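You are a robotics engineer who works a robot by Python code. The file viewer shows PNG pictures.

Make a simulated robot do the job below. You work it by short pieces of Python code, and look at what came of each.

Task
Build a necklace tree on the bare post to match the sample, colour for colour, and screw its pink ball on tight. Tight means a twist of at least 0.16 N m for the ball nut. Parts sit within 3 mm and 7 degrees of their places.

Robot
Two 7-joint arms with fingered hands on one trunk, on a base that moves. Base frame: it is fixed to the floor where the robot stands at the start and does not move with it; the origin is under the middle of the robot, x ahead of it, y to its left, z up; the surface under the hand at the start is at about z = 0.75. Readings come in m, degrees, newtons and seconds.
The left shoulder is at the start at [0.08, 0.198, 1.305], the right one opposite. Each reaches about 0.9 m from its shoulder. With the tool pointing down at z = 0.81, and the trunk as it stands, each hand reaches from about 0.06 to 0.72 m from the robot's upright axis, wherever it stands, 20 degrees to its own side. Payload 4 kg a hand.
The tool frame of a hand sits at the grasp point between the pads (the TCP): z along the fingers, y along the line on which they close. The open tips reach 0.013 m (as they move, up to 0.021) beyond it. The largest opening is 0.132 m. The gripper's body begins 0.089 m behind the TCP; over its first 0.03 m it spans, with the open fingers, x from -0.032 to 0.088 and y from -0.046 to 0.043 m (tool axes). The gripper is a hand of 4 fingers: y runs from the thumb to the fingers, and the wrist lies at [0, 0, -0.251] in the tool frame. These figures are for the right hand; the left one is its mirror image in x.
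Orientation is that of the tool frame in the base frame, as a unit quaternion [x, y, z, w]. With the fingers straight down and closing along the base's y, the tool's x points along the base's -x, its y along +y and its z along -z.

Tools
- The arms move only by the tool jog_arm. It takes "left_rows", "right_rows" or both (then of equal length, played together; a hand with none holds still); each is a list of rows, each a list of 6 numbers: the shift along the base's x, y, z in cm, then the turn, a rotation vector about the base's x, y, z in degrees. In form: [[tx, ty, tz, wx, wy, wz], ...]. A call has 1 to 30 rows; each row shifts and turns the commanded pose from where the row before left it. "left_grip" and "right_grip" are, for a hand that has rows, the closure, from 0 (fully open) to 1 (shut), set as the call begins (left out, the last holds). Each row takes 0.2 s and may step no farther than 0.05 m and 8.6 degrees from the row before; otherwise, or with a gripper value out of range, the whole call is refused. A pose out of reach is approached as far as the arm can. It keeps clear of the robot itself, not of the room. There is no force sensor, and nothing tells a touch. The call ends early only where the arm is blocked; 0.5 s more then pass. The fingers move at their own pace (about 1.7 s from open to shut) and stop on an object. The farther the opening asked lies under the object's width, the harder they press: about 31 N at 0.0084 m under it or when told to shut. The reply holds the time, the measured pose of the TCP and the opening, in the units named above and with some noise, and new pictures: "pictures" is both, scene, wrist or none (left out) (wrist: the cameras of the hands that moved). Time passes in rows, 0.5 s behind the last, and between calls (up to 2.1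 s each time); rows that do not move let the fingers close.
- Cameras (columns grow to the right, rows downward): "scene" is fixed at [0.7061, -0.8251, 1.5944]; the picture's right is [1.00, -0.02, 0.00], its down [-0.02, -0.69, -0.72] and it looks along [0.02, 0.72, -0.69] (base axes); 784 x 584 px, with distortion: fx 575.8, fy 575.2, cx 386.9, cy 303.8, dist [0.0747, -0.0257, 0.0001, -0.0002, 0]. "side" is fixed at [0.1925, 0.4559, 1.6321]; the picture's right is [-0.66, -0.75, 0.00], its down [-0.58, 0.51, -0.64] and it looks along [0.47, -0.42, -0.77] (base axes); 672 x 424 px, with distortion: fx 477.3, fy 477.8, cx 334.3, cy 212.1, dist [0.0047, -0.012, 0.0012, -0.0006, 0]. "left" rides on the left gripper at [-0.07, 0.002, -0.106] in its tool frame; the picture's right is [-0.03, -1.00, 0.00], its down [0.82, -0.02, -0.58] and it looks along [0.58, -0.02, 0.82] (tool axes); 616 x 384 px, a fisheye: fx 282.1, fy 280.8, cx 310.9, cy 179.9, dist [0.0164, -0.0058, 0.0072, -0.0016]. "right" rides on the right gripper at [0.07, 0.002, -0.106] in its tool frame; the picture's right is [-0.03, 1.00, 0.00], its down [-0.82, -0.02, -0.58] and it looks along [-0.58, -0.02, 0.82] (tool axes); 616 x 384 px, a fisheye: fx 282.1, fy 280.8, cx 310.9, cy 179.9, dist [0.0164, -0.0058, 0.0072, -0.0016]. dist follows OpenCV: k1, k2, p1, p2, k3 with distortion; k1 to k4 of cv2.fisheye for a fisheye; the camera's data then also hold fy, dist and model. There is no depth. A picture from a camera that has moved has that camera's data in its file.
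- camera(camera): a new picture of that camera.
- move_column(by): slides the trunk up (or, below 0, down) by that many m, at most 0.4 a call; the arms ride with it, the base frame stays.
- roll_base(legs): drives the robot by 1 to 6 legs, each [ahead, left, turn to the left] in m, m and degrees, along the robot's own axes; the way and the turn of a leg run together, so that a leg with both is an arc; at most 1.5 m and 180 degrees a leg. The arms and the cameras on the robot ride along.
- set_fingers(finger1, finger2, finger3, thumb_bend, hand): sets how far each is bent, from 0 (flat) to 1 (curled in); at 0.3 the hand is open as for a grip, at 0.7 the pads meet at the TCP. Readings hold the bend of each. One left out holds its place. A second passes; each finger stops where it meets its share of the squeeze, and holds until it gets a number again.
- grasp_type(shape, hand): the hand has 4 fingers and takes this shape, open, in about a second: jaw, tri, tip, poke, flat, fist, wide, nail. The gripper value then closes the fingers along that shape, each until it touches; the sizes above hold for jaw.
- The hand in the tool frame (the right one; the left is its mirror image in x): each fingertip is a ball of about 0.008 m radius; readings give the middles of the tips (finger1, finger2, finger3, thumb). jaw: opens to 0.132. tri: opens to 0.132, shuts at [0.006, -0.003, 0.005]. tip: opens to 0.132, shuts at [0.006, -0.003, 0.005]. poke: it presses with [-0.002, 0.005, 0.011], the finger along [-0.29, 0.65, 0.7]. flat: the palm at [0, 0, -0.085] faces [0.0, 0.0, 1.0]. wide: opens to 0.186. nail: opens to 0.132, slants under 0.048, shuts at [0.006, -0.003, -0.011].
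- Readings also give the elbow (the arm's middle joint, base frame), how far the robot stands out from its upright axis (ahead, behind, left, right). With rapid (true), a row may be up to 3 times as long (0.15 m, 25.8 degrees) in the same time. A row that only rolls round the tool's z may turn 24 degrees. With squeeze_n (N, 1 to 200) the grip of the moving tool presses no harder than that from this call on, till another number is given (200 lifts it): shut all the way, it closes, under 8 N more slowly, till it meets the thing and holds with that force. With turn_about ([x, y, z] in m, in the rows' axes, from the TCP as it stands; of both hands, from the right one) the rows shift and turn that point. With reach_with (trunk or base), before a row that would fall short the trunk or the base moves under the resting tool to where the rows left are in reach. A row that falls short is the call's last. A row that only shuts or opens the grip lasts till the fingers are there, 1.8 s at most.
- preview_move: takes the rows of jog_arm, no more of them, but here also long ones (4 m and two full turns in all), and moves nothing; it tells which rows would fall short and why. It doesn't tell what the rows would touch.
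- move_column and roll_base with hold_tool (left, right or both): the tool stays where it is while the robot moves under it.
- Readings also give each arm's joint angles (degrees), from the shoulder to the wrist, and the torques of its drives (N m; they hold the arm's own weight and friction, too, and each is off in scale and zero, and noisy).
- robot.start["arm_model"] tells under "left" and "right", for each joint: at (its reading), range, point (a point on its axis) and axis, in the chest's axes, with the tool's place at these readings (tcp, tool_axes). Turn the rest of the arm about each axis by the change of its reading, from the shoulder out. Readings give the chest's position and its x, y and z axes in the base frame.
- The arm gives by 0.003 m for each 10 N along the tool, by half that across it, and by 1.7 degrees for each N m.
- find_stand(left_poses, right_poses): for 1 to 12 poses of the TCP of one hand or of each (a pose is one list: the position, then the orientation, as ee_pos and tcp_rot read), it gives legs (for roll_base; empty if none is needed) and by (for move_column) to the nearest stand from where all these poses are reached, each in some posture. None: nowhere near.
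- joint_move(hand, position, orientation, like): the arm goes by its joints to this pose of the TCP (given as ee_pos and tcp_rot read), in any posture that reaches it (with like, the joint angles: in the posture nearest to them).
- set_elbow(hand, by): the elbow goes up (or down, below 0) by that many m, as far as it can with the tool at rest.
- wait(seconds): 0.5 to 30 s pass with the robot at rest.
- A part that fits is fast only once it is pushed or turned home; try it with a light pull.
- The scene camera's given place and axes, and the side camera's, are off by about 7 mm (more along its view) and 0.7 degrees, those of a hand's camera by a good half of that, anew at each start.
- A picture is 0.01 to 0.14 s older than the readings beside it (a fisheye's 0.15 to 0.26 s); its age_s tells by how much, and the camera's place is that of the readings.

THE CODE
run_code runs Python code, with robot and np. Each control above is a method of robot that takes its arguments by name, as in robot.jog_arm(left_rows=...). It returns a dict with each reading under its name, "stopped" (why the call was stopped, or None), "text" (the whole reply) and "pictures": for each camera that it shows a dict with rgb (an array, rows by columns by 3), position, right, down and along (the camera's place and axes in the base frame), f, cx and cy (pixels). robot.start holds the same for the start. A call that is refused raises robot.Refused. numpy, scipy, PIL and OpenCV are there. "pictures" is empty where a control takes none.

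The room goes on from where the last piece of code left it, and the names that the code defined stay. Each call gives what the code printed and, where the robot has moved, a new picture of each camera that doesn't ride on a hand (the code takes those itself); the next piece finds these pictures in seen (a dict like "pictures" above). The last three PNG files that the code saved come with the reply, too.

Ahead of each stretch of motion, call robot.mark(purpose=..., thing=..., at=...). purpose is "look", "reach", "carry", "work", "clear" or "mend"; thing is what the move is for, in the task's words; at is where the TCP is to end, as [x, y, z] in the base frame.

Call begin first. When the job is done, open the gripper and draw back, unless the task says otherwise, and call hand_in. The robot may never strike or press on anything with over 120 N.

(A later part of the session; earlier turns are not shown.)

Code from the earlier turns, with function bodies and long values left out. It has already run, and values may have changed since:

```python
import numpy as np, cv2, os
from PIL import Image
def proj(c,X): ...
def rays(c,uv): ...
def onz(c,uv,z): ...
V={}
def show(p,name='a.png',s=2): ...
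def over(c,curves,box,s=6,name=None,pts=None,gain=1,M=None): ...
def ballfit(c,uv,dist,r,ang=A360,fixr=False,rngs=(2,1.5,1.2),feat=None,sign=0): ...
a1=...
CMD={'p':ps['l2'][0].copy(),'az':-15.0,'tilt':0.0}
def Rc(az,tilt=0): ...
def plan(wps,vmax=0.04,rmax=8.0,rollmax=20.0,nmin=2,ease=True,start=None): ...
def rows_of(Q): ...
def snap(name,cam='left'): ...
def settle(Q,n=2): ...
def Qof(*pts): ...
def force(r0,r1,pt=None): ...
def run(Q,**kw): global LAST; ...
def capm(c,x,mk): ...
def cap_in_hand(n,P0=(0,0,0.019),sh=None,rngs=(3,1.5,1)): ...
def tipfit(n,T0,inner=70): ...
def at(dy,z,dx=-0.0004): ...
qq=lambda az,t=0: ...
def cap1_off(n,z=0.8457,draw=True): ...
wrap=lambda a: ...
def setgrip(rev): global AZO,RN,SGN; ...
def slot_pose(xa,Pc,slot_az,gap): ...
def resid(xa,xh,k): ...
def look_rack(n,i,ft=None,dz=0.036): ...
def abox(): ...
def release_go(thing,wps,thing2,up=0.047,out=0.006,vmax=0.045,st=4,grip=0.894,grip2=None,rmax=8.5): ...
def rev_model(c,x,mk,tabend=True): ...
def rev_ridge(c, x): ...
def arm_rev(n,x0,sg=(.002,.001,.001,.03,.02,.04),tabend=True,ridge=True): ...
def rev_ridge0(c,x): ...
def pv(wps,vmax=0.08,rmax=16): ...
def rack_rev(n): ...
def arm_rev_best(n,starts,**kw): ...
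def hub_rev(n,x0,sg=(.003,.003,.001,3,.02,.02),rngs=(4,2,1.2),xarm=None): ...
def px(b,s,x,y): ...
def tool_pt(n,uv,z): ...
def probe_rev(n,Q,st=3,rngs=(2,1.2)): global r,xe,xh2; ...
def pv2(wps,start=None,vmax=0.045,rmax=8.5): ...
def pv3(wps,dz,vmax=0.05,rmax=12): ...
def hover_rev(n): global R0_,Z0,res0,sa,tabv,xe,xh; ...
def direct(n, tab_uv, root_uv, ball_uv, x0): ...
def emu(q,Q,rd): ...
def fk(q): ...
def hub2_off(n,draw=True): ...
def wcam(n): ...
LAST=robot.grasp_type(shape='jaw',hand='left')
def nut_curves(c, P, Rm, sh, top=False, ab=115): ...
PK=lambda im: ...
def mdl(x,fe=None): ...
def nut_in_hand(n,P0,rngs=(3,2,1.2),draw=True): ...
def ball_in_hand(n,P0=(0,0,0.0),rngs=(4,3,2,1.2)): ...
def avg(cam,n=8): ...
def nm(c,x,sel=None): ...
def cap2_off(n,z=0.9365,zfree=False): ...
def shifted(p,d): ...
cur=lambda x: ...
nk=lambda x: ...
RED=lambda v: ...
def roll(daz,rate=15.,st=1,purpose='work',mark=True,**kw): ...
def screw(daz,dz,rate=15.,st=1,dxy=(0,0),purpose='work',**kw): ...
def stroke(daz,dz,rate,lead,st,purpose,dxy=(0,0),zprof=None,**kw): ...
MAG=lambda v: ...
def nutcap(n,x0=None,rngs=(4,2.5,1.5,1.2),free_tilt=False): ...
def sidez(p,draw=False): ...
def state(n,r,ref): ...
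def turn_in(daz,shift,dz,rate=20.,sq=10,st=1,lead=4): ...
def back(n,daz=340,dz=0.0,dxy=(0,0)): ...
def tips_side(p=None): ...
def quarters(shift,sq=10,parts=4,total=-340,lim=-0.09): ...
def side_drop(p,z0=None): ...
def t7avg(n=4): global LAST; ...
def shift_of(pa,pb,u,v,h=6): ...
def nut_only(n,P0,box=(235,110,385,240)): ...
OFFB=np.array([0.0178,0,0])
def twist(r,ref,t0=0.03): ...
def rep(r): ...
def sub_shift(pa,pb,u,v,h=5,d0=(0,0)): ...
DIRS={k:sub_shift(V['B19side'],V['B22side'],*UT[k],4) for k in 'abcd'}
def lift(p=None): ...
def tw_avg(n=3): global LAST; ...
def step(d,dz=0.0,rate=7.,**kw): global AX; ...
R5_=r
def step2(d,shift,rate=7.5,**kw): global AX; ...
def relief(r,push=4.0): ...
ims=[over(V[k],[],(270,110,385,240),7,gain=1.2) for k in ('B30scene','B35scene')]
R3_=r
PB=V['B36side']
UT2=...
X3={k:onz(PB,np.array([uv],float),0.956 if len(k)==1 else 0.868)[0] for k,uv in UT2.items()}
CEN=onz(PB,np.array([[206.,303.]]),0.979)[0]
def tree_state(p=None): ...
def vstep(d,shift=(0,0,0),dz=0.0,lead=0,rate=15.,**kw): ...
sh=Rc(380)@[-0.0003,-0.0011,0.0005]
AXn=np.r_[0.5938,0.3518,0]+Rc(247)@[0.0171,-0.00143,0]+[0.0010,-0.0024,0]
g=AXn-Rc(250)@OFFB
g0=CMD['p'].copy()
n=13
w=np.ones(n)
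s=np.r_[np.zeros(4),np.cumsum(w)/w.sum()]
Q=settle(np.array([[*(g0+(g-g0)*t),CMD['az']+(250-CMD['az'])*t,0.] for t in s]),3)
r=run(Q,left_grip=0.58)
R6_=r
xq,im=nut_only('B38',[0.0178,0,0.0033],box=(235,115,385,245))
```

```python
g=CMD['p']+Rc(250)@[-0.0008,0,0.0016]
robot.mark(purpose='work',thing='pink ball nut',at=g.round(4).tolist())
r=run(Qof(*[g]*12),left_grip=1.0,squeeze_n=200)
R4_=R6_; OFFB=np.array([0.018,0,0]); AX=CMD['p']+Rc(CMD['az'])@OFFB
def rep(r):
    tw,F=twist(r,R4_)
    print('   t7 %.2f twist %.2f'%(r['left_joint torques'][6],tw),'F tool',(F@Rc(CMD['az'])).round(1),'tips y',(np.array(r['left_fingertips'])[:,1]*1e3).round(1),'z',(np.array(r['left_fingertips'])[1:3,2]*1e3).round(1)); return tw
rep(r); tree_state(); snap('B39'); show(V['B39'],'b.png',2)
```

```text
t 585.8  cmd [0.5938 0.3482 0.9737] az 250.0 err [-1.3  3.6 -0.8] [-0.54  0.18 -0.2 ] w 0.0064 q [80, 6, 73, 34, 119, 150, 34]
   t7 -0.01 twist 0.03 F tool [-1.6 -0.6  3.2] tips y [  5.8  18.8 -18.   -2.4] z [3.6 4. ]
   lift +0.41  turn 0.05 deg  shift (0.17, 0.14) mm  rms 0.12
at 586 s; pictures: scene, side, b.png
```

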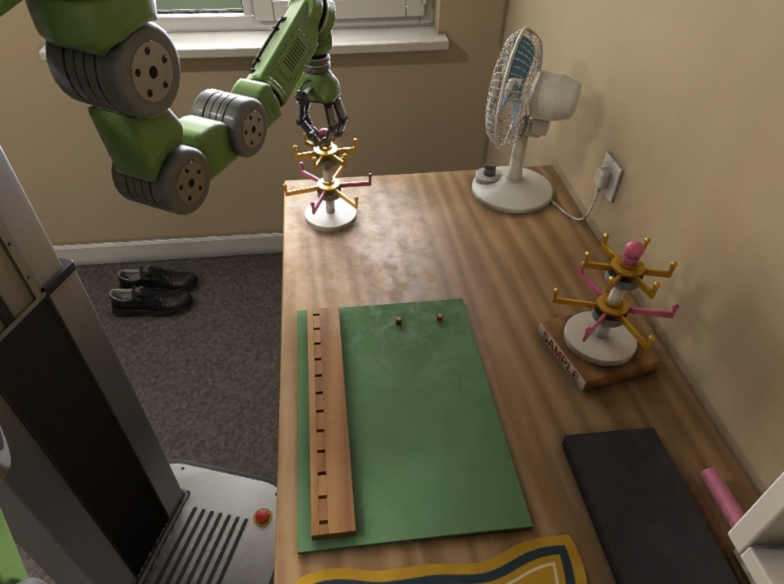

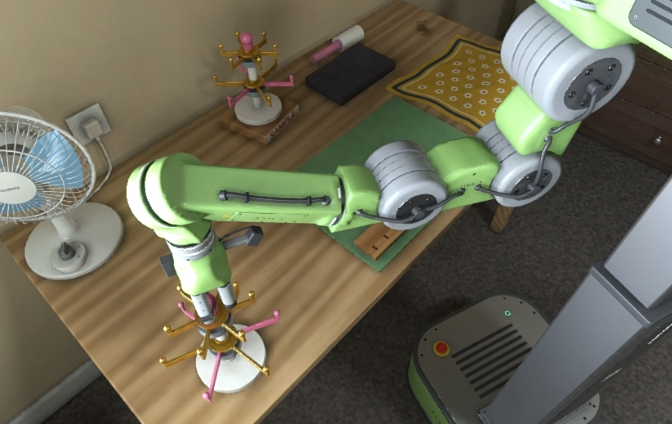

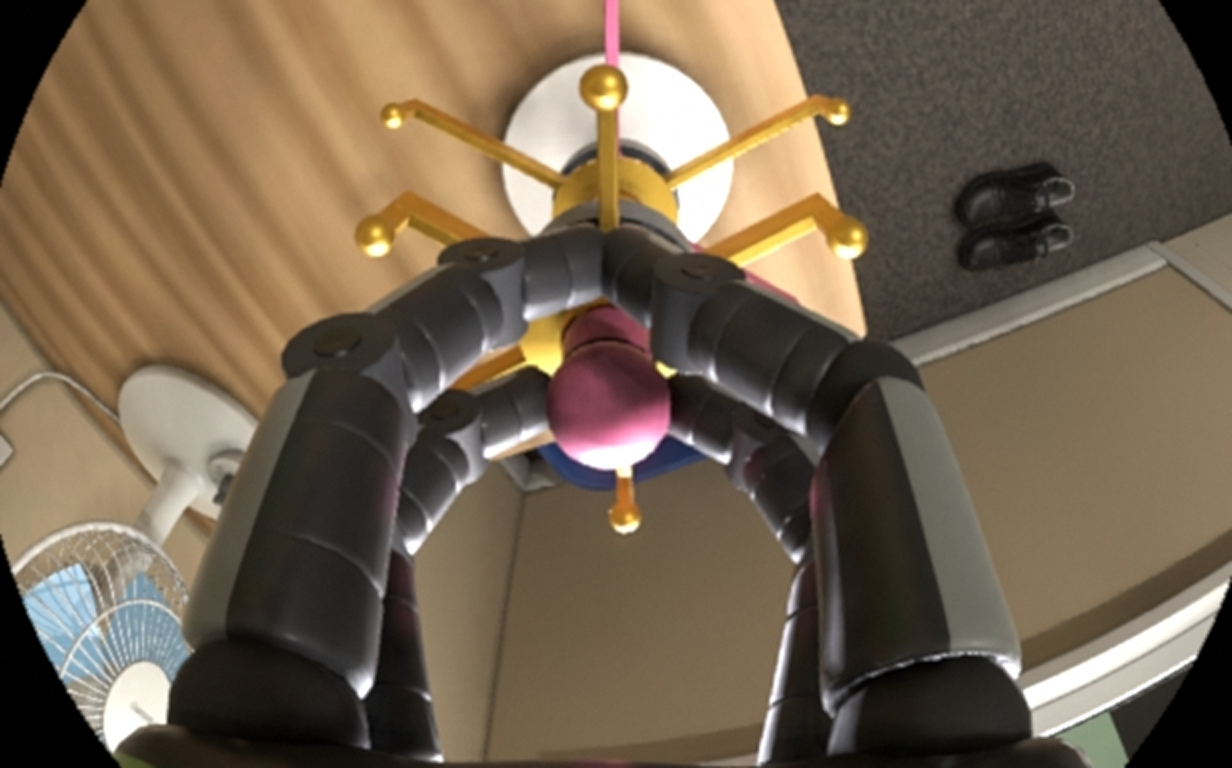

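```python
def step3(d,shift=(0,0,0)):
    global AX
    shift=np.asarray(shift,float); ts=[0,0,0.5,1,1] if np.any(shift) else [0,0.5,1,1]
    Q=np.array([[*(AX+shift*(i>0)-Rc(CMD['az']+d*t)@OFFB),CMD['az']+d*t,0.] for i,t in enumerate(ts)])
    robot.mark(purpose='work',thing='pink ball nut',at=Q[-1,:3].round(4).tolist())
    r=run(Q); AX=AX+shift; tw=rep(r); x=tree_state(); return r,tw,force(R4_,r)@Rc(CMD['az']),x
for k in range(3):
    r,tw,Ft,x=step3(-4,(0,0,-0.0022) if k==0 else (0,0,0))
    if tw>0.22 or abs(Ft[0])>3.2 or abs(x[1])>1 or np.hypot(x[2],x[3])>1: break
o=tw_avg(2); tree_state()
snap('B40'); show(V['B40'],'b.png',2)
```

```text
t 587.1  cmd [0.5926 0.3487 0.9715] az 246.0 err [-1.2  3.4  1.7] [-0.54 -0.22  0.33] w 0.0064 q [80, 6, 73, 34, 120, 149, 31]
   t7 -0.06 twist 0.09 F tool [-1.  -0.1  1.9] tips y [  5.8  18.8 -18.   -2.4] z [3.6 4. ]
   lift +0.43  turn 0.03 deg  shift (0.18, 0.15) mm  rms 0.12
t 587.9  cmd [0.5915 0.3492 0.9715] az 242.0 err [-2.5  3.9 -0.1] [-0.26 -0.02  0.52] w 0.0064 q [80, 5, 74, 33, 120, 148, 27]
   t7 -0.15 twist 0.16 F tool [-3.8 -1.2  1.7] tips y [  5.8  18.5 -18.   -2.4] z [4.1 4. ]
   lift +0.43  turn 0.04 deg  shift (0.18, 0.16) mm  rms 0.12
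[[-0.18  0.19 -2.77 -1.06  3.16]
 [-0.26  0.27 -2.66 -1.08  3.37]]
mean [-0.22   0.231 -2.718 -1.07   3.263]
t 589.3  cmd [0.5915 0.3492 0.9715] az 242.0 err [-2.4  3.9 -0.1] [-0.35 -0.08  0.52] w 0.0064 q [80, 5, 74, 33, 120, 148, 27]
[[-0.0182, 0.0058, 0.0041], [0.0173, 0.0185, 0.0041], [0.0177, -0.018, 0.004], [-0.018, -0.0024, 0.0039]]
   lift +0.43  turn 0.02 deg  shift (0.19, 0.16) mm  rms 0.12
at 590 s; pictures: scene, side, b.png
```

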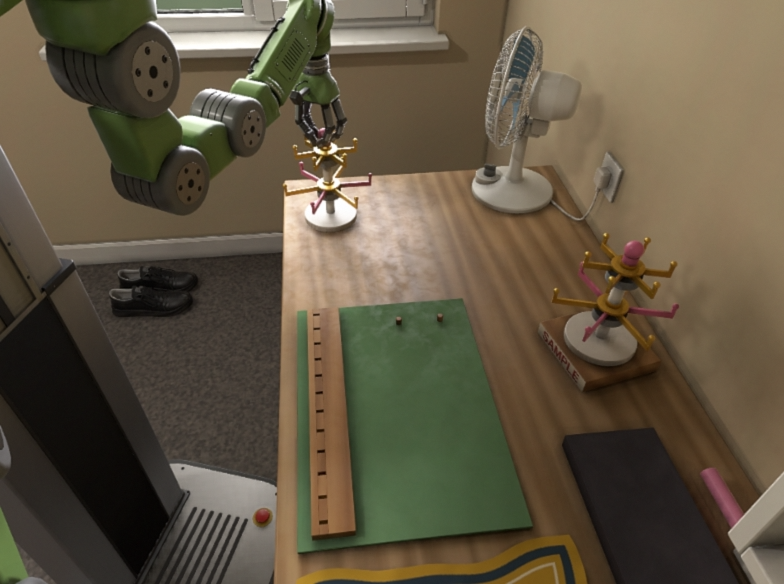

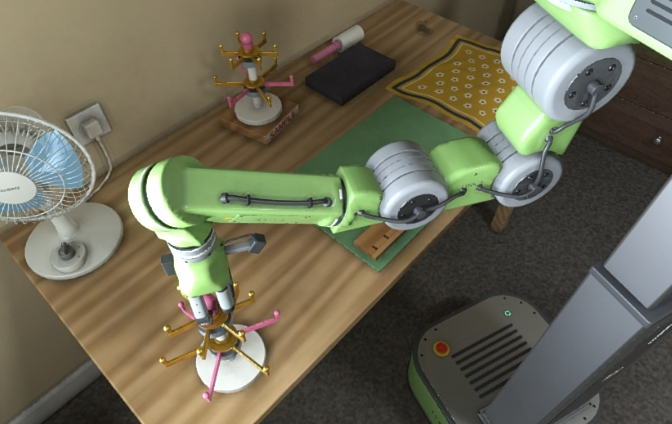

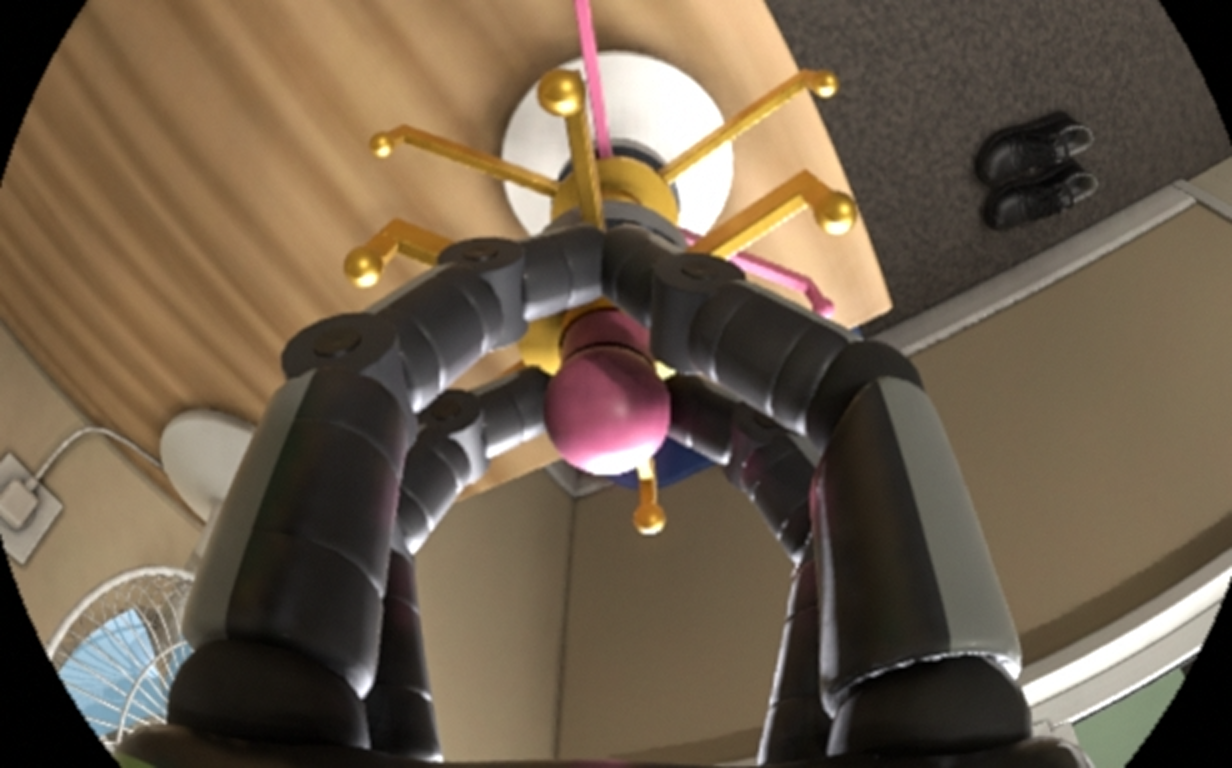

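```python
r,tw,Ft,x=step3(-3.5)
o=tw_avg(3); tree_state()
snap('B41'); show(V['B41'],'b.png',2)
```

```text
t 590.5  cmd [0.5906 0.3498 0.9715] az 238.5 err [-1.8  4.9 -0.8] [-0.56 -0.18  0.07] w 0.0065 q [80, 5, 74, 32, 121, 147, 24]
   t7 -0.13 twist 0.17 F tool [1.4 0.7 5.1] tips y [  5.8  18.5 -17.1  -2.4] z [4.1 3.6]
   lift +0.43  turn 0.02 deg  shift (0.18, 0.16) mm  rms 0.12
[[-0.1   0.16  1.54  1.66  4.63]
 [-0.08  0.14  1.57  1.59  4.84]
 [-0.08  0.14  2.01  1.52  4.95]]
mean [-0.087  0.145  1.705  1.587  4.805]
t 592.5  cmd [0.5906 0.3498 0.9715] az 238.5 err [-1.8  5.  -0.8] [-0.67  0.02  0.17] w 0.0064 q [80, 6, 74, 32, 121, 148, 24]
[[-0.0182, 0.0058, 0.0041], [0.0173, 0.0185, 0.0041], [0.0185, -0.0171, 0.0036], [-0.018, -0.0024, 0.0039]]
   lift +0.41  turn -0.03 deg  shift (0.15, 0.10) mm  rms 0.13
at 593 s; pictures: scene, side, b.png
```

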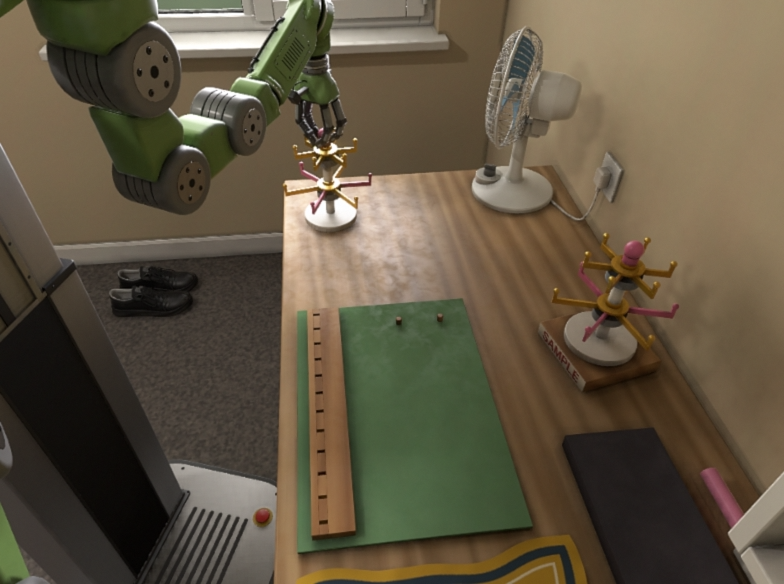

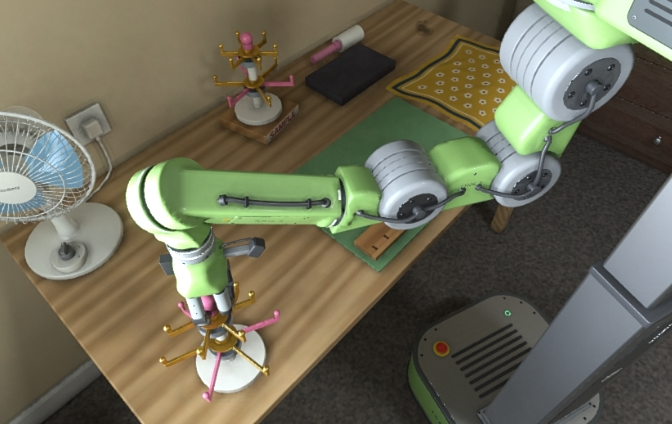

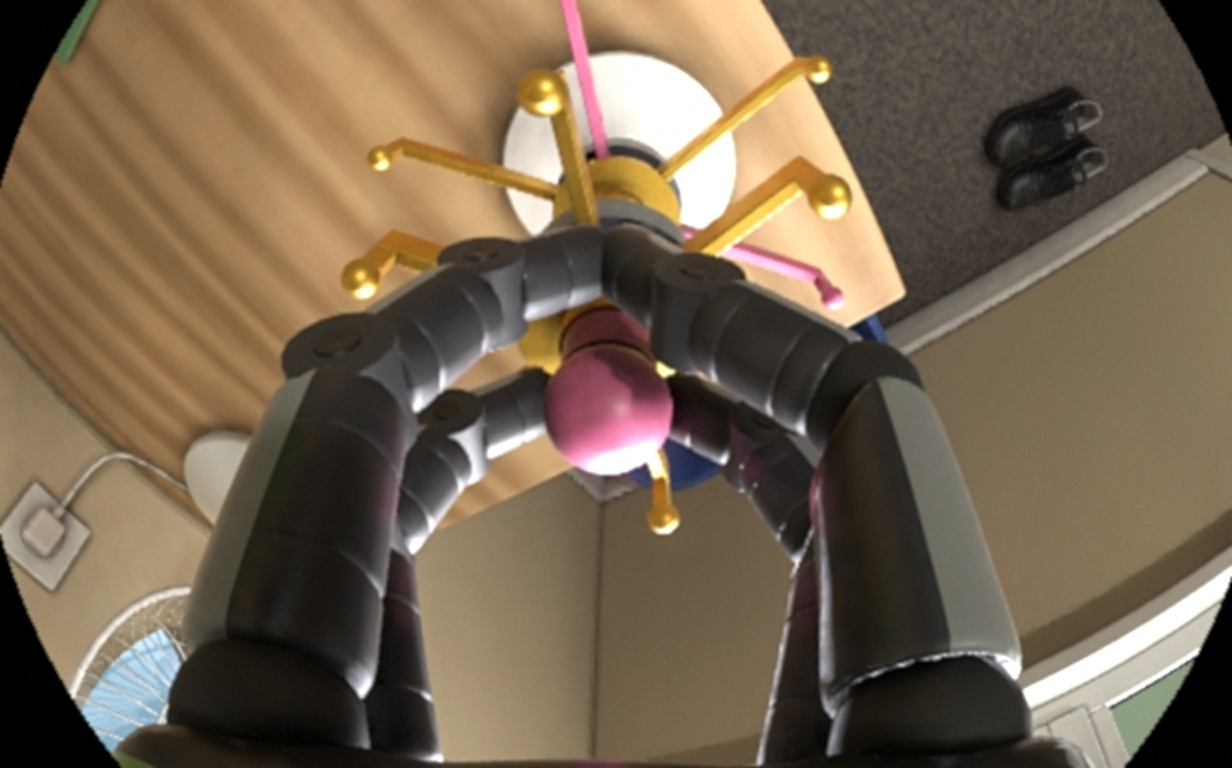

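```python
g0=CMD['p'].copy(); e=g0+[0,0,0.045]
Q1=np.vstack([Qof(g0,g0,g0),plan([tuple(e)],vmax=0.016)[1:]])
Q2=settle(plan([(0.578,0.325,1.045),(0.548,0.268,1.06)],vmax=0.03,start=dict(CMD,p=e)),3)
Qa=np.vstack([Q1,Q2[1:]]); print(emu(LAST['left_joint angles'],Qa,LAST)[-1].round(0)); t=robot.preview_move(left_rows=rows_of(Qa))['text']; print(t[:120])
assert 'every row is in reach' in t
robot.mark(purpose='clear',thing='pink ball nut',at=Q2[-1,:3].round(4).tolist())
run(Q1,left_grip=0.55); r=run(Q2,left_grip=0.0)
V['F1side']=avg('side',8); V['F1scene']=avg('scene',8); V['F1']=avg('left',4); tree_state(V['F1side'])
show(V['F1'],'a.png',2)
ims=[over(V['F1scene'],[],(270,110,390,240),7,gain=1.15),cv2.resize(over(V['F1scene'],[],(535,225,695,398),6,gain=1.15),None,fx=910/1038,fy=910/1038)[:910]]
Image.fromarray(np.hstack(ims)).save('b.png')
ims=[over(V['F1side'],[],(145,262,295,412),6),over(V['F1side'],[],(205,22,325,142),7.5 if False else 7)]
ims[1]=cv2.resize(ims[1],(900,900)); Image.fromarray(np.hstack(ims)).save('c.png')
```

```text
[ 81. -20. 118.  19. 107. 163.  10.]
left hand would fall short: row 11, 12, 13, 14 (row 11: joint 3, 6 at its end (1 is at the shoulder); short by 0.01 m an
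Traceback (most recent call last):
  File "code247", line 5, in <module>
    assert 'every row is in reach' in t
           ^^^^^^^^^^^^^^^^^^^^^^^^^^^^
AssertionError
at 595 s; pictures: scene, side
```

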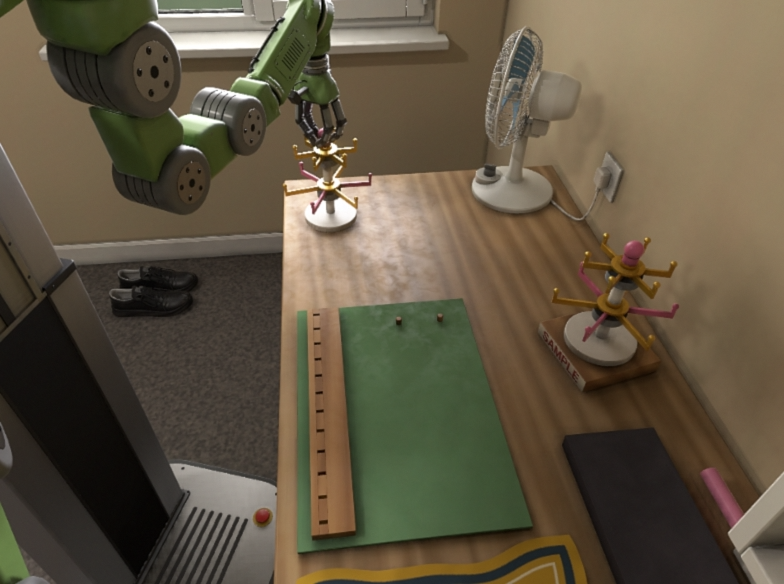

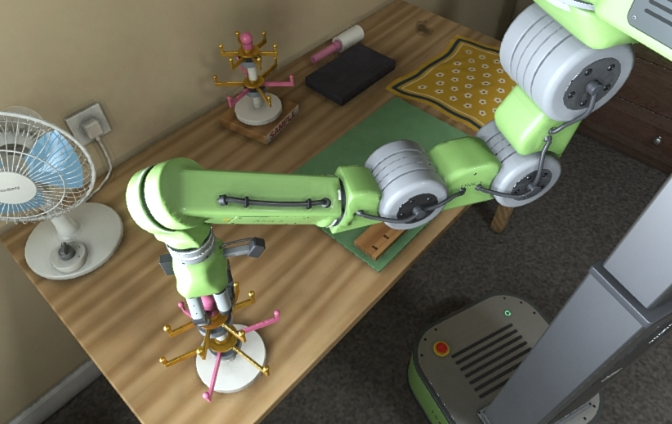

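```python
g0=CMD['p'].copy(); e=g0+[0,0,0.042]
Q1=np.vstack([Qof(g0,g0,g0),plan([tuple(e)],vmax=0.016)[1:]])
Q2=settle(plan([(0.625,0.32,1.028),(0.70,0.215,1.03)],vmax=0.035,start=dict(CMD,p=e)),3)
Qa=np.vstack([Q1,Q2[1:]]); print(emu(LAST['left_joint angles'],Qa,LAST)[-1].round(0)); t=robot.preview_move(left_rows=rows_of(Qa))['text']; print(t[:120])
assert 'every row is in reach' in t
robot.mark(purpose='clear',thing='pink ball nut',at=Q2[-1,:3].round(4).tolist())
run(Q1,left_grip=0.55); r=run(Q2,left_grip=0.0)
V['F1side']=avg('side',8); V['F1scene']=avg('scene',8); V['F1']=avg('left',4); tree_state(V['F1side'])
show(V['F1'],'a.png',2)
a1=over(V['F1scene'],[],(270,110,390,240),7,gain=1.15); a2=over(V['F1scene'],[],(535,225,695,398),6,gain=1.15); a2=cv2.resize(a2,(int(a2.shape[1]*910/a2.shape[0]),910))
Image.fromarray(np.hstack([a1,a2])).save('b.png')
a1=over(V['F1side'],[],(145,262,295,412),6); a2=cv2.resize(over(V['F1side'],[],(200,22,320,142),7),(900,900)); Image.fromarray(np.hstack([a1,a2])).save('c.png')
```

```text
[ 59.  -7.  96.  28. 107. 164.  31.]
left hand would fall short: row 16 (row 16: joint 3, 6 at its end (1 is at the shoulder); short by 0.011 m and 0.0 degre
Traceback (most recent call last):
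  File "code248", line 5, in <module>
    assert 'every row is in reach' in t
           ^^^^^^^^^^^^^^^^^^^^^^^^^^^^
AssertionError
at 597 s; pictures: scene, side
```

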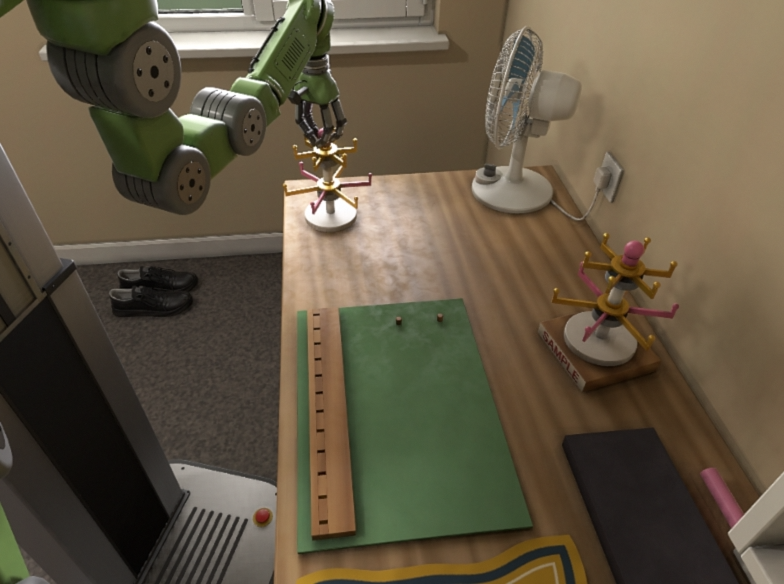

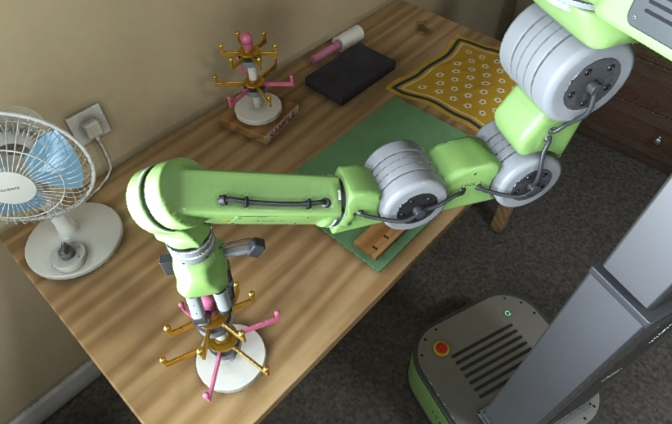

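```python
g0=CMD['p'].copy(); e=g0+[0,0,0.040]
Q1=np.vstack([Qof(g0,g0,g0),plan([tuple(e)],vmax=0.016)[1:]])
Q2=settle(plan([(0.632,0.315,1.015),(0.725,0.19,0.985)],vmax=0.035,start=dict(CMD,p=e)),3)
Qa=np.vstack([Q1,Q2[1:]]); print(emu(LAST['left_joint angles'],Qa,LAST)[-1].round(0)); t=robot.preview_move(left_rows=rows_of(Qa))['text']; print(t[:120])
assert 'every row is in reach' in t
robot.mark(purpose='clear',thing='pink ball nut',at=Q2[-1,:3].round(4).tolist())
run(Q1,left_grip=0.55); r=run(Q2,left_grip=0.0)
V['F1side']=avg('side',8); V['F1scene']=avg('scene',8); V['F1']=avg('left',4); tree_state(V['F1side'])
show(V['F1'],'a.png',2)
a1=over(V['F1scene'],[],(270,110,390,240),7,gain=1.15); a2=over(V['F1scene'],[],(535,225,695,398),6,gain=1.15); a2=cv2.resize(a2,(int(a2.shape[1]*910/a2.shape[0]),910))
Image.fromarray(np.hstack([a1,a2])).save('b.png')
a1=over(V['F1side'],[],(145,262,295,412),6); a2=cv2.resize(over(V['F1side'],[],(200,22,320,142),7),(900,900)); Image.fromarray(np.hstack([a1,a2])).save('c.png')
```

```text
[ 55.  -8.  85.  40. 111. 159.  40.]
every row is in reach
left fingertips at the last pose, as now bent (base frame): [[0.719, 0.175, 0.983], [0.748, 0.199,
t 601.6  cmd [0.5906 0.3498 1.0115] az 238.5 err [-1.1  3.8  1.3] [-0.5  -0.28  0.01] w 0.0599 q [80, 8, 84, 22, 118, 150, 21]
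t 604.3  cmd [0.725 0.19  0.985] az 238.5 err [-0.6  2.5  2.6] [-0.46 -0.12  0.17] w 0.1314 q [55, -8, 86, 38, 113, 157, 41]
   lift +0.14  turn -0.19 deg  shift (0.13, -0.05) mm  rms 0.11
at 604 s; pictures: scene, side, a.png, b.png, c.png
```

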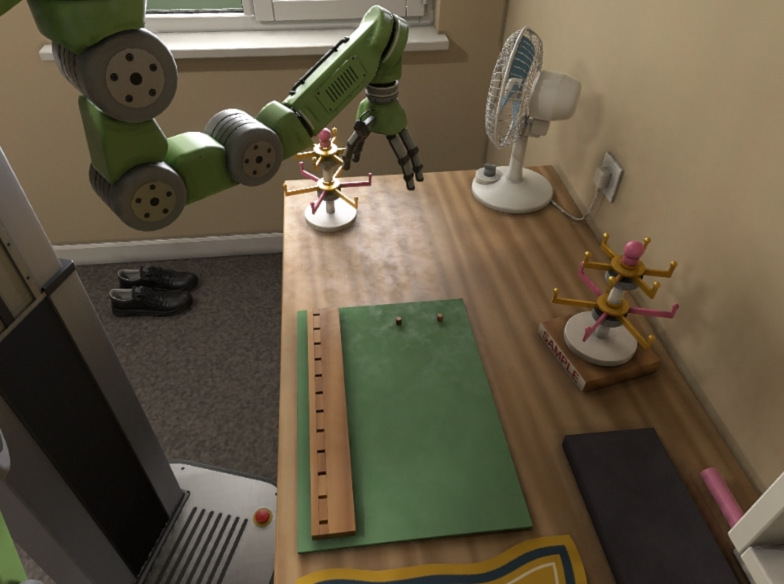

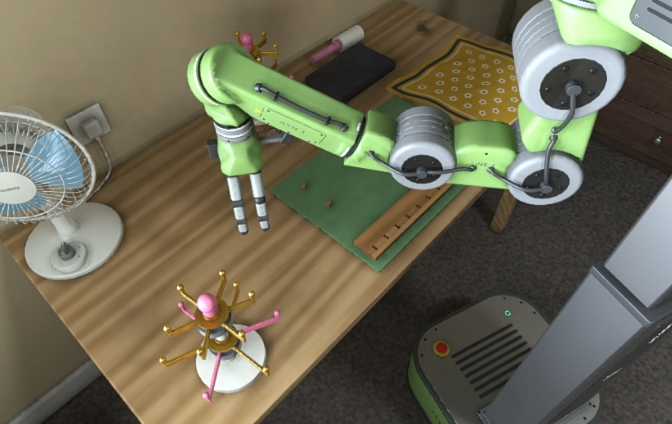

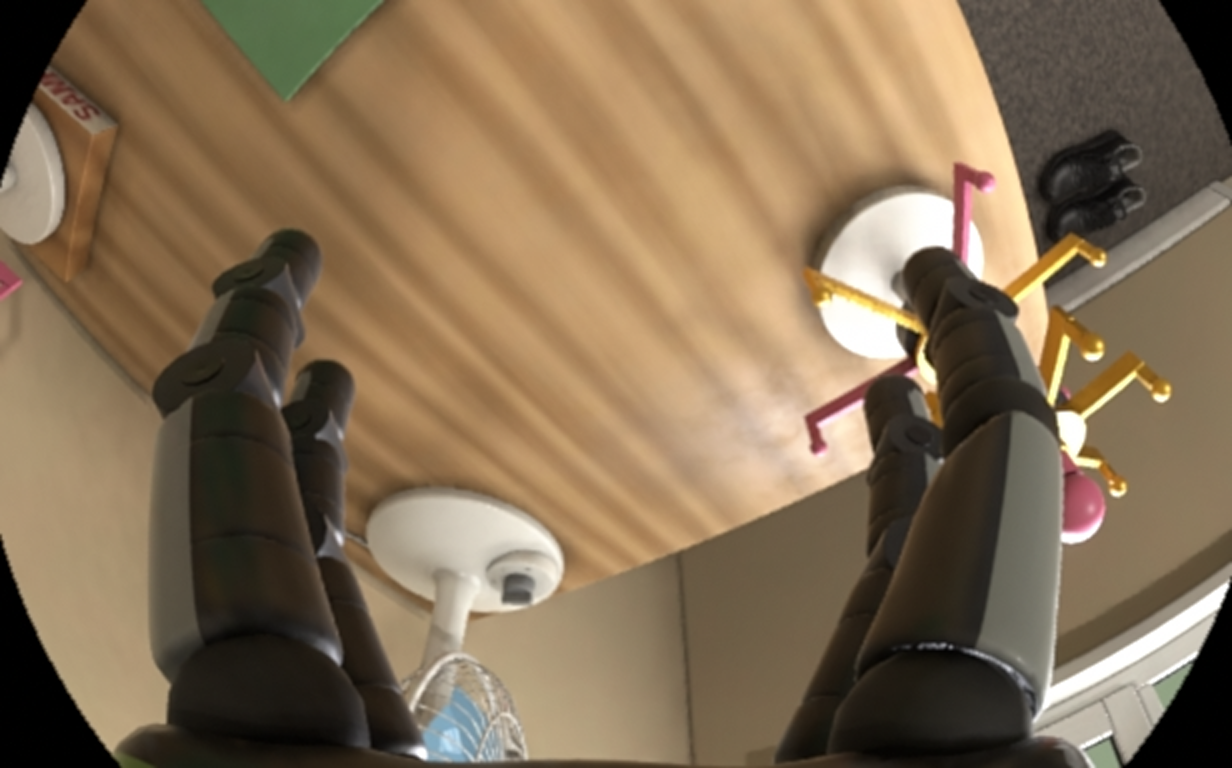

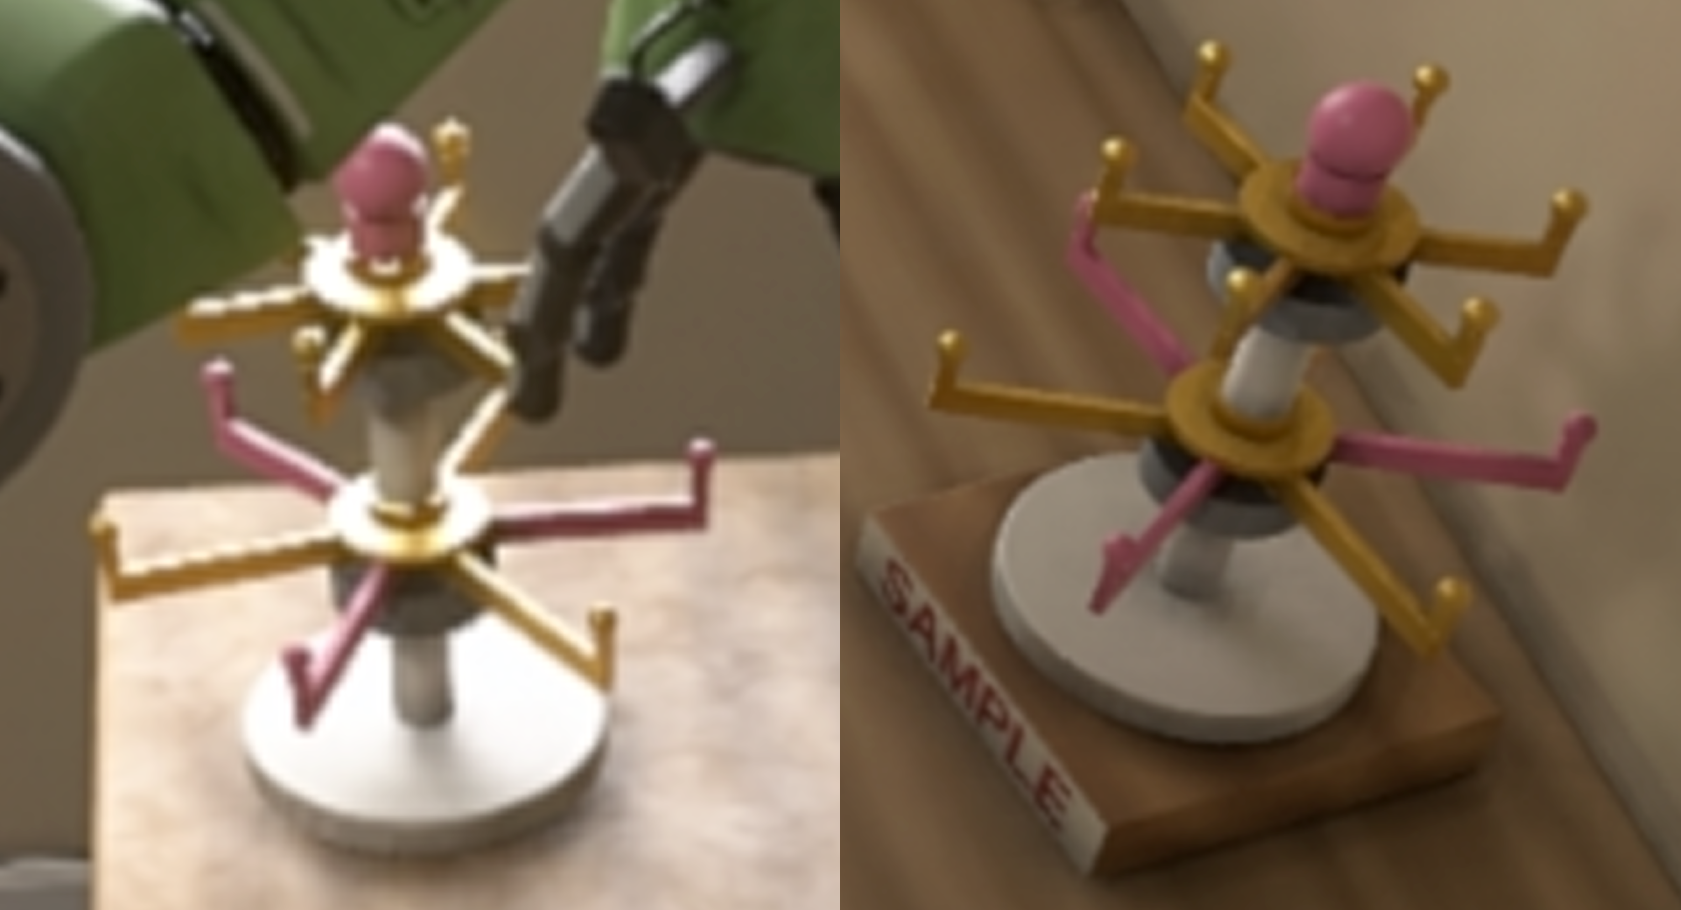

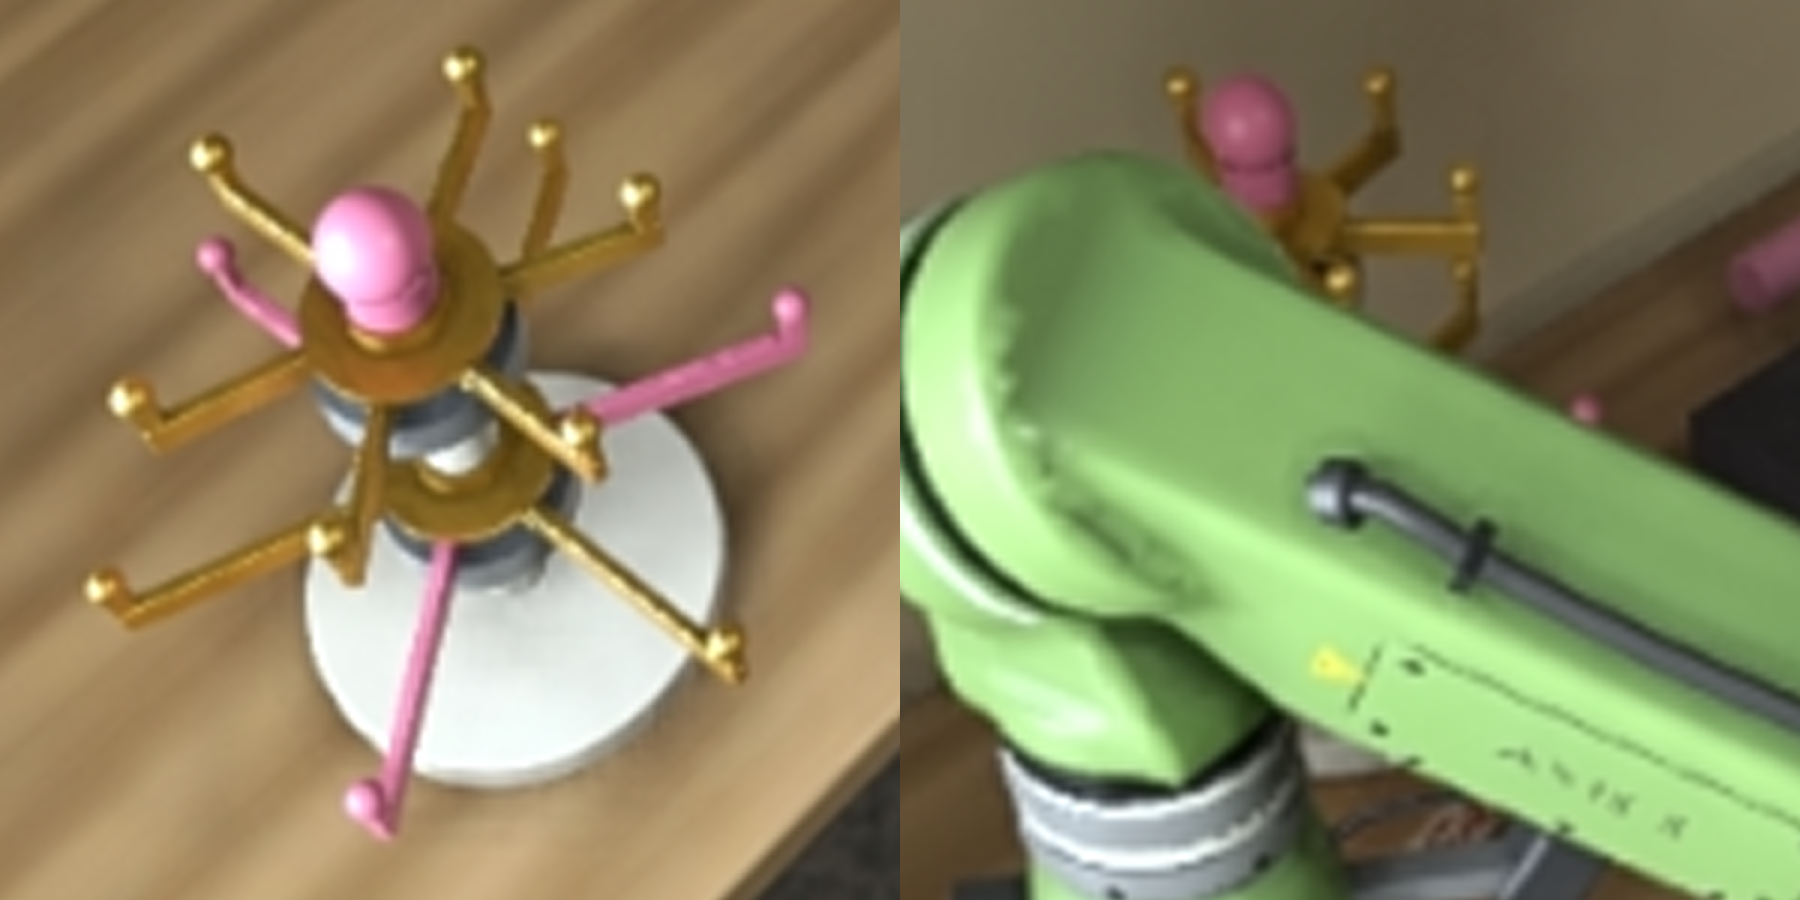

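```python
def mid(c1,u1,c2,u2):
    a=rays(c1,np.array([u1],float))[0]; b=rays(c2,np.array([u2],float))[0]
    t,*_=np.linalg.lstsq(np.array([a,-b]).T,c2['position']-c1['position'],rcond=None)
    p1=c1['position']+a*t[0]; p2=c2['position']+b*t[1]; return (p1+p2)/2,np.linalg.norm(p1-p2)
def fitb(c,uv,X,r):
    D=np.linalg.norm(X-c['position']); x,P,info=ballfit(c,uv,D,r,fixr=True,rngs=(1.2,1,1)); return x[:2] if np.linalg.norm(x[:2]-uv)<1.5 else np.array(uv)
sd=lambda u,v:np.array([145+(u-2.5)/6,262+(v-2.5)/6]); sc=lambda u,v:np.array([270+(u-3)/7,110+(v-3)/7])
PS=V['F1side']; PC_=V['F1scene']; PC2=V['B35scene']
mine={'ball':(sd(372,245),sc(381,172),PC_,0.0148),
 'U16':(sd(210,153),sc(1399-805,210),PC2,0.0055),'U76':(sd(130,400),sc(453,138),PC_,0.0055),'U136':(sd(325,537),sc(1049-805,161),PC2,0.0055),
 'U196':(sd(580,432),sc(979-805,259),PC2,0.0055),'U256':(sd(640,192),sc(310,342),PC_,0.0055),'U316':(sd(462,66),sc(1326-805,317),PC2,0.0055),
 'L16':(sd(215,255),sc(700,453),PC_,0.0055),'L136':(sd(362,803),sc(218,375),PC_,0.0055),'L196':(sd(725,645),sc(103,522),PC_,0.0055),'L256':(sd(790,305),sc(298,660),PC_,0.0055),'L316':(sd(545,134),sc(602,617),PC_,0.0055)}
def table(d,cs):
    out={}
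    for k,(u1,u2,c2,r) in d.items():
        X,e=mid(cs,u1,c2,u2); u1=fitb(cs,u1,X,r); u2=fitb(c2,u2,X,r); out[k]=mid(cs,u1,c2,u2)
    B=out['ball'][0]
    for k,(X,e) in out.items(): print('%-5s r %.1f  dz %.1f  az %.1f  (miss %.1f)'%(k,np.hypot(*(X-B)[:2])*1e3,(X-B)[2]*1e3,np.degrees(np.arctan2(*(X-B)[[1,0]]))%360,e*1e3))
    return out
om=table(mine,PS)
a=over(V['B36side'],[],(200,22,320,142),8); b=over(V['F1scene'],[],(540,225,690,385),6)
Image.fromarray(np.hstack([a,b])).save('a.png')
```

```text
ball  r 0.0  dz 0.0  az 0.0  (miss 3.9)
U16   r 68.2  dz -22.1  az 12.1  (miss 5.0)
U76   r 68.3  dz -23.3  az 74.2  (miss 6.0)
U136  r 67.2  dz -22.4  az 135.2  (miss 5.3)
U196  r 67.3  dz -22.4  az 192.6  (miss 3.9)
U256  r 68.2  dz -23.7  az 253.8  (miss 4.9)
U316  r 69.2  dz -22.8  az 310.8  (miss 4.4)
L16   r 101.2  dz -115.2  az 11.5  (miss 4.8)
L136  r 100.6  dz -114.0  az 133.5  (miss 5.8)
L196  r 100.9  dz -114.0  az 192.2  (miss 6.9)
L256  r 103.2  dz -117.3  az 253.8  (miss 2.9)
L316  r 102.4  dz -114.8  az 311.0  (miss 4.4)
at 604 s; pictures: a.png
```

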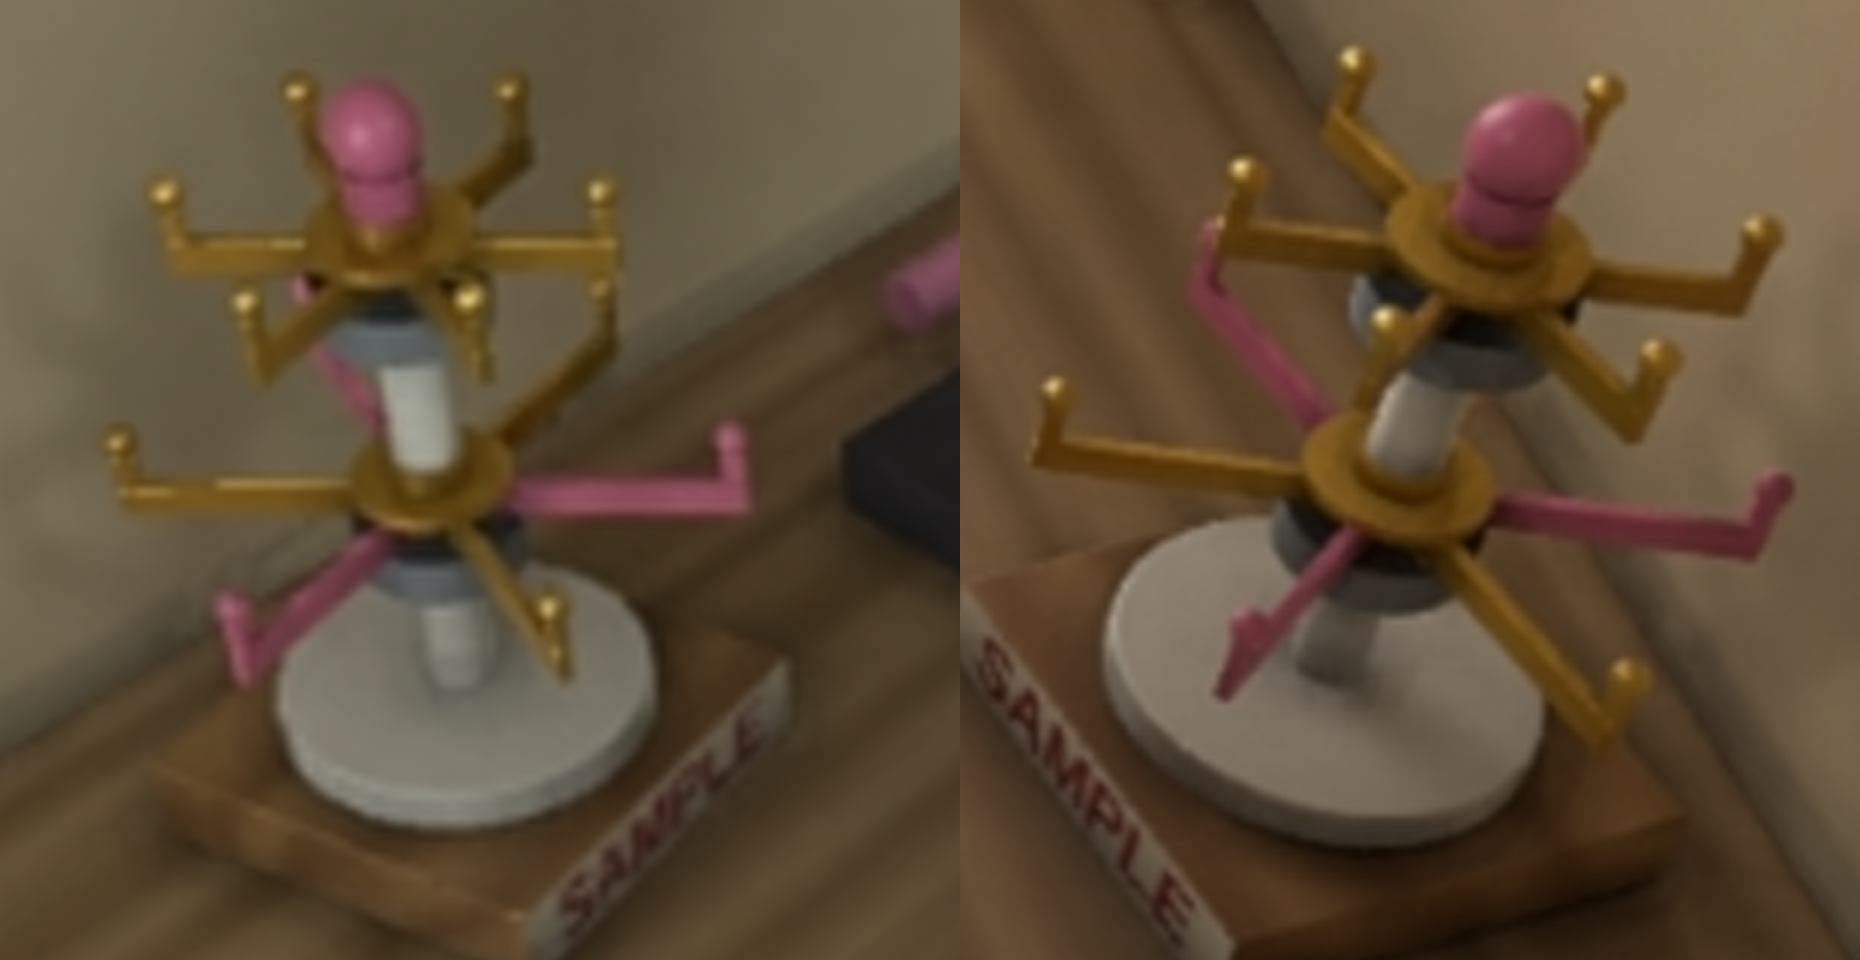

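```python
s1=lambda u,v:np.array([200+(u-3.5)/8,22+(v-3.5)/8]); s2=lambda u,v:np.array([540+(u-960-2.5)/6,225+(v-2.5)/6]); C_=V['F1scene']
samp_={'ball':(s1(372,130),s2(1524,148),C_,0.0148),
'U355':(s1(298,92),s2(1760,235),C_,.0055),'U295':(s1(510,90),s2(1660,360),C_,.0055),'U235':(s1(600,192),s2(1385,325),C_,.0055),'U175':(s1(468,298),s2(1245,175),C_,.0055),'U115':(s1(246,302),s2(1355,65),C_,.0055),'U55':(s1(165,192),s2(1603,90),C_,.0055),
'L295':(s1(601,288),s2(1628,678),C_,.0055),'L235':(s1(730,440),s2(1248,630),C_,.0055),'L175':(s1(550,608),s2(1053,395),C_,.0055),'L355':(s1(303,292),s2(1776,490),C_,.0055)}
os_=table(samp_,V['B36side'])
for nm_,o in (('mine',om),('sample',os_)):
    B=o['ball'][0]
    for t in 'UL':
        P=np.array([v[0] for k,v in o.items() if k[0]==t]); print(nm_,t,'dz %.1f'%((P[:,2].mean()-B[2])*1e3),'r %.1f'%(np.hypot(*(P-B)[:,:2].T).mean()*1e3))
# surroundings against the first scene picture
s0=robot.start['pictures']['scene']['rgb'] if 'pictures' in robot.start and 'scene' in robot.start['pictures'] else V['S0']['rgb']
Image.fromarray(np.hstack([s0,V['F1scene']['rgb']])).save('b.png')
```

```text
ball  r 0.0  dz 0.0  az 0.0  (miss 3.0)
U355  r 66.0  dz -18.5  az 347.0  (miss 3.9)
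U295  r 67.6  dz -18.1  az 286.9  (miss 4.1)
U235  r 69.0  dz -17.4  az 228.2  (miss 2.5)
U175  r 65.3  dz -17.8  az 166.8  (miss 7.1)
U115  r 66.8  dz -19.1  az 108.8  (miss 2.0)
U55   r 64.8  dz -17.7  az 47.6  (miss 3.0)
L295  r 99.3  dz -108.6  az 286.8  (miss 1.6)
L235  r 99.3  dz -109.1  az 228.1  (miss 3.3)
L175  r 100.6  dz -106.3  az 168.6  (miss 2.0)
L355  r 97.6  dz -107.5  az 347.3  (miss 3.8)
mine U dz -22.8 r 68.0
mine L dz -115.1 r 101.6
sample U dz -18.1 r 66.6
sample L dz -107.9 r 99.2
at 604 s; pictures: b.png
```

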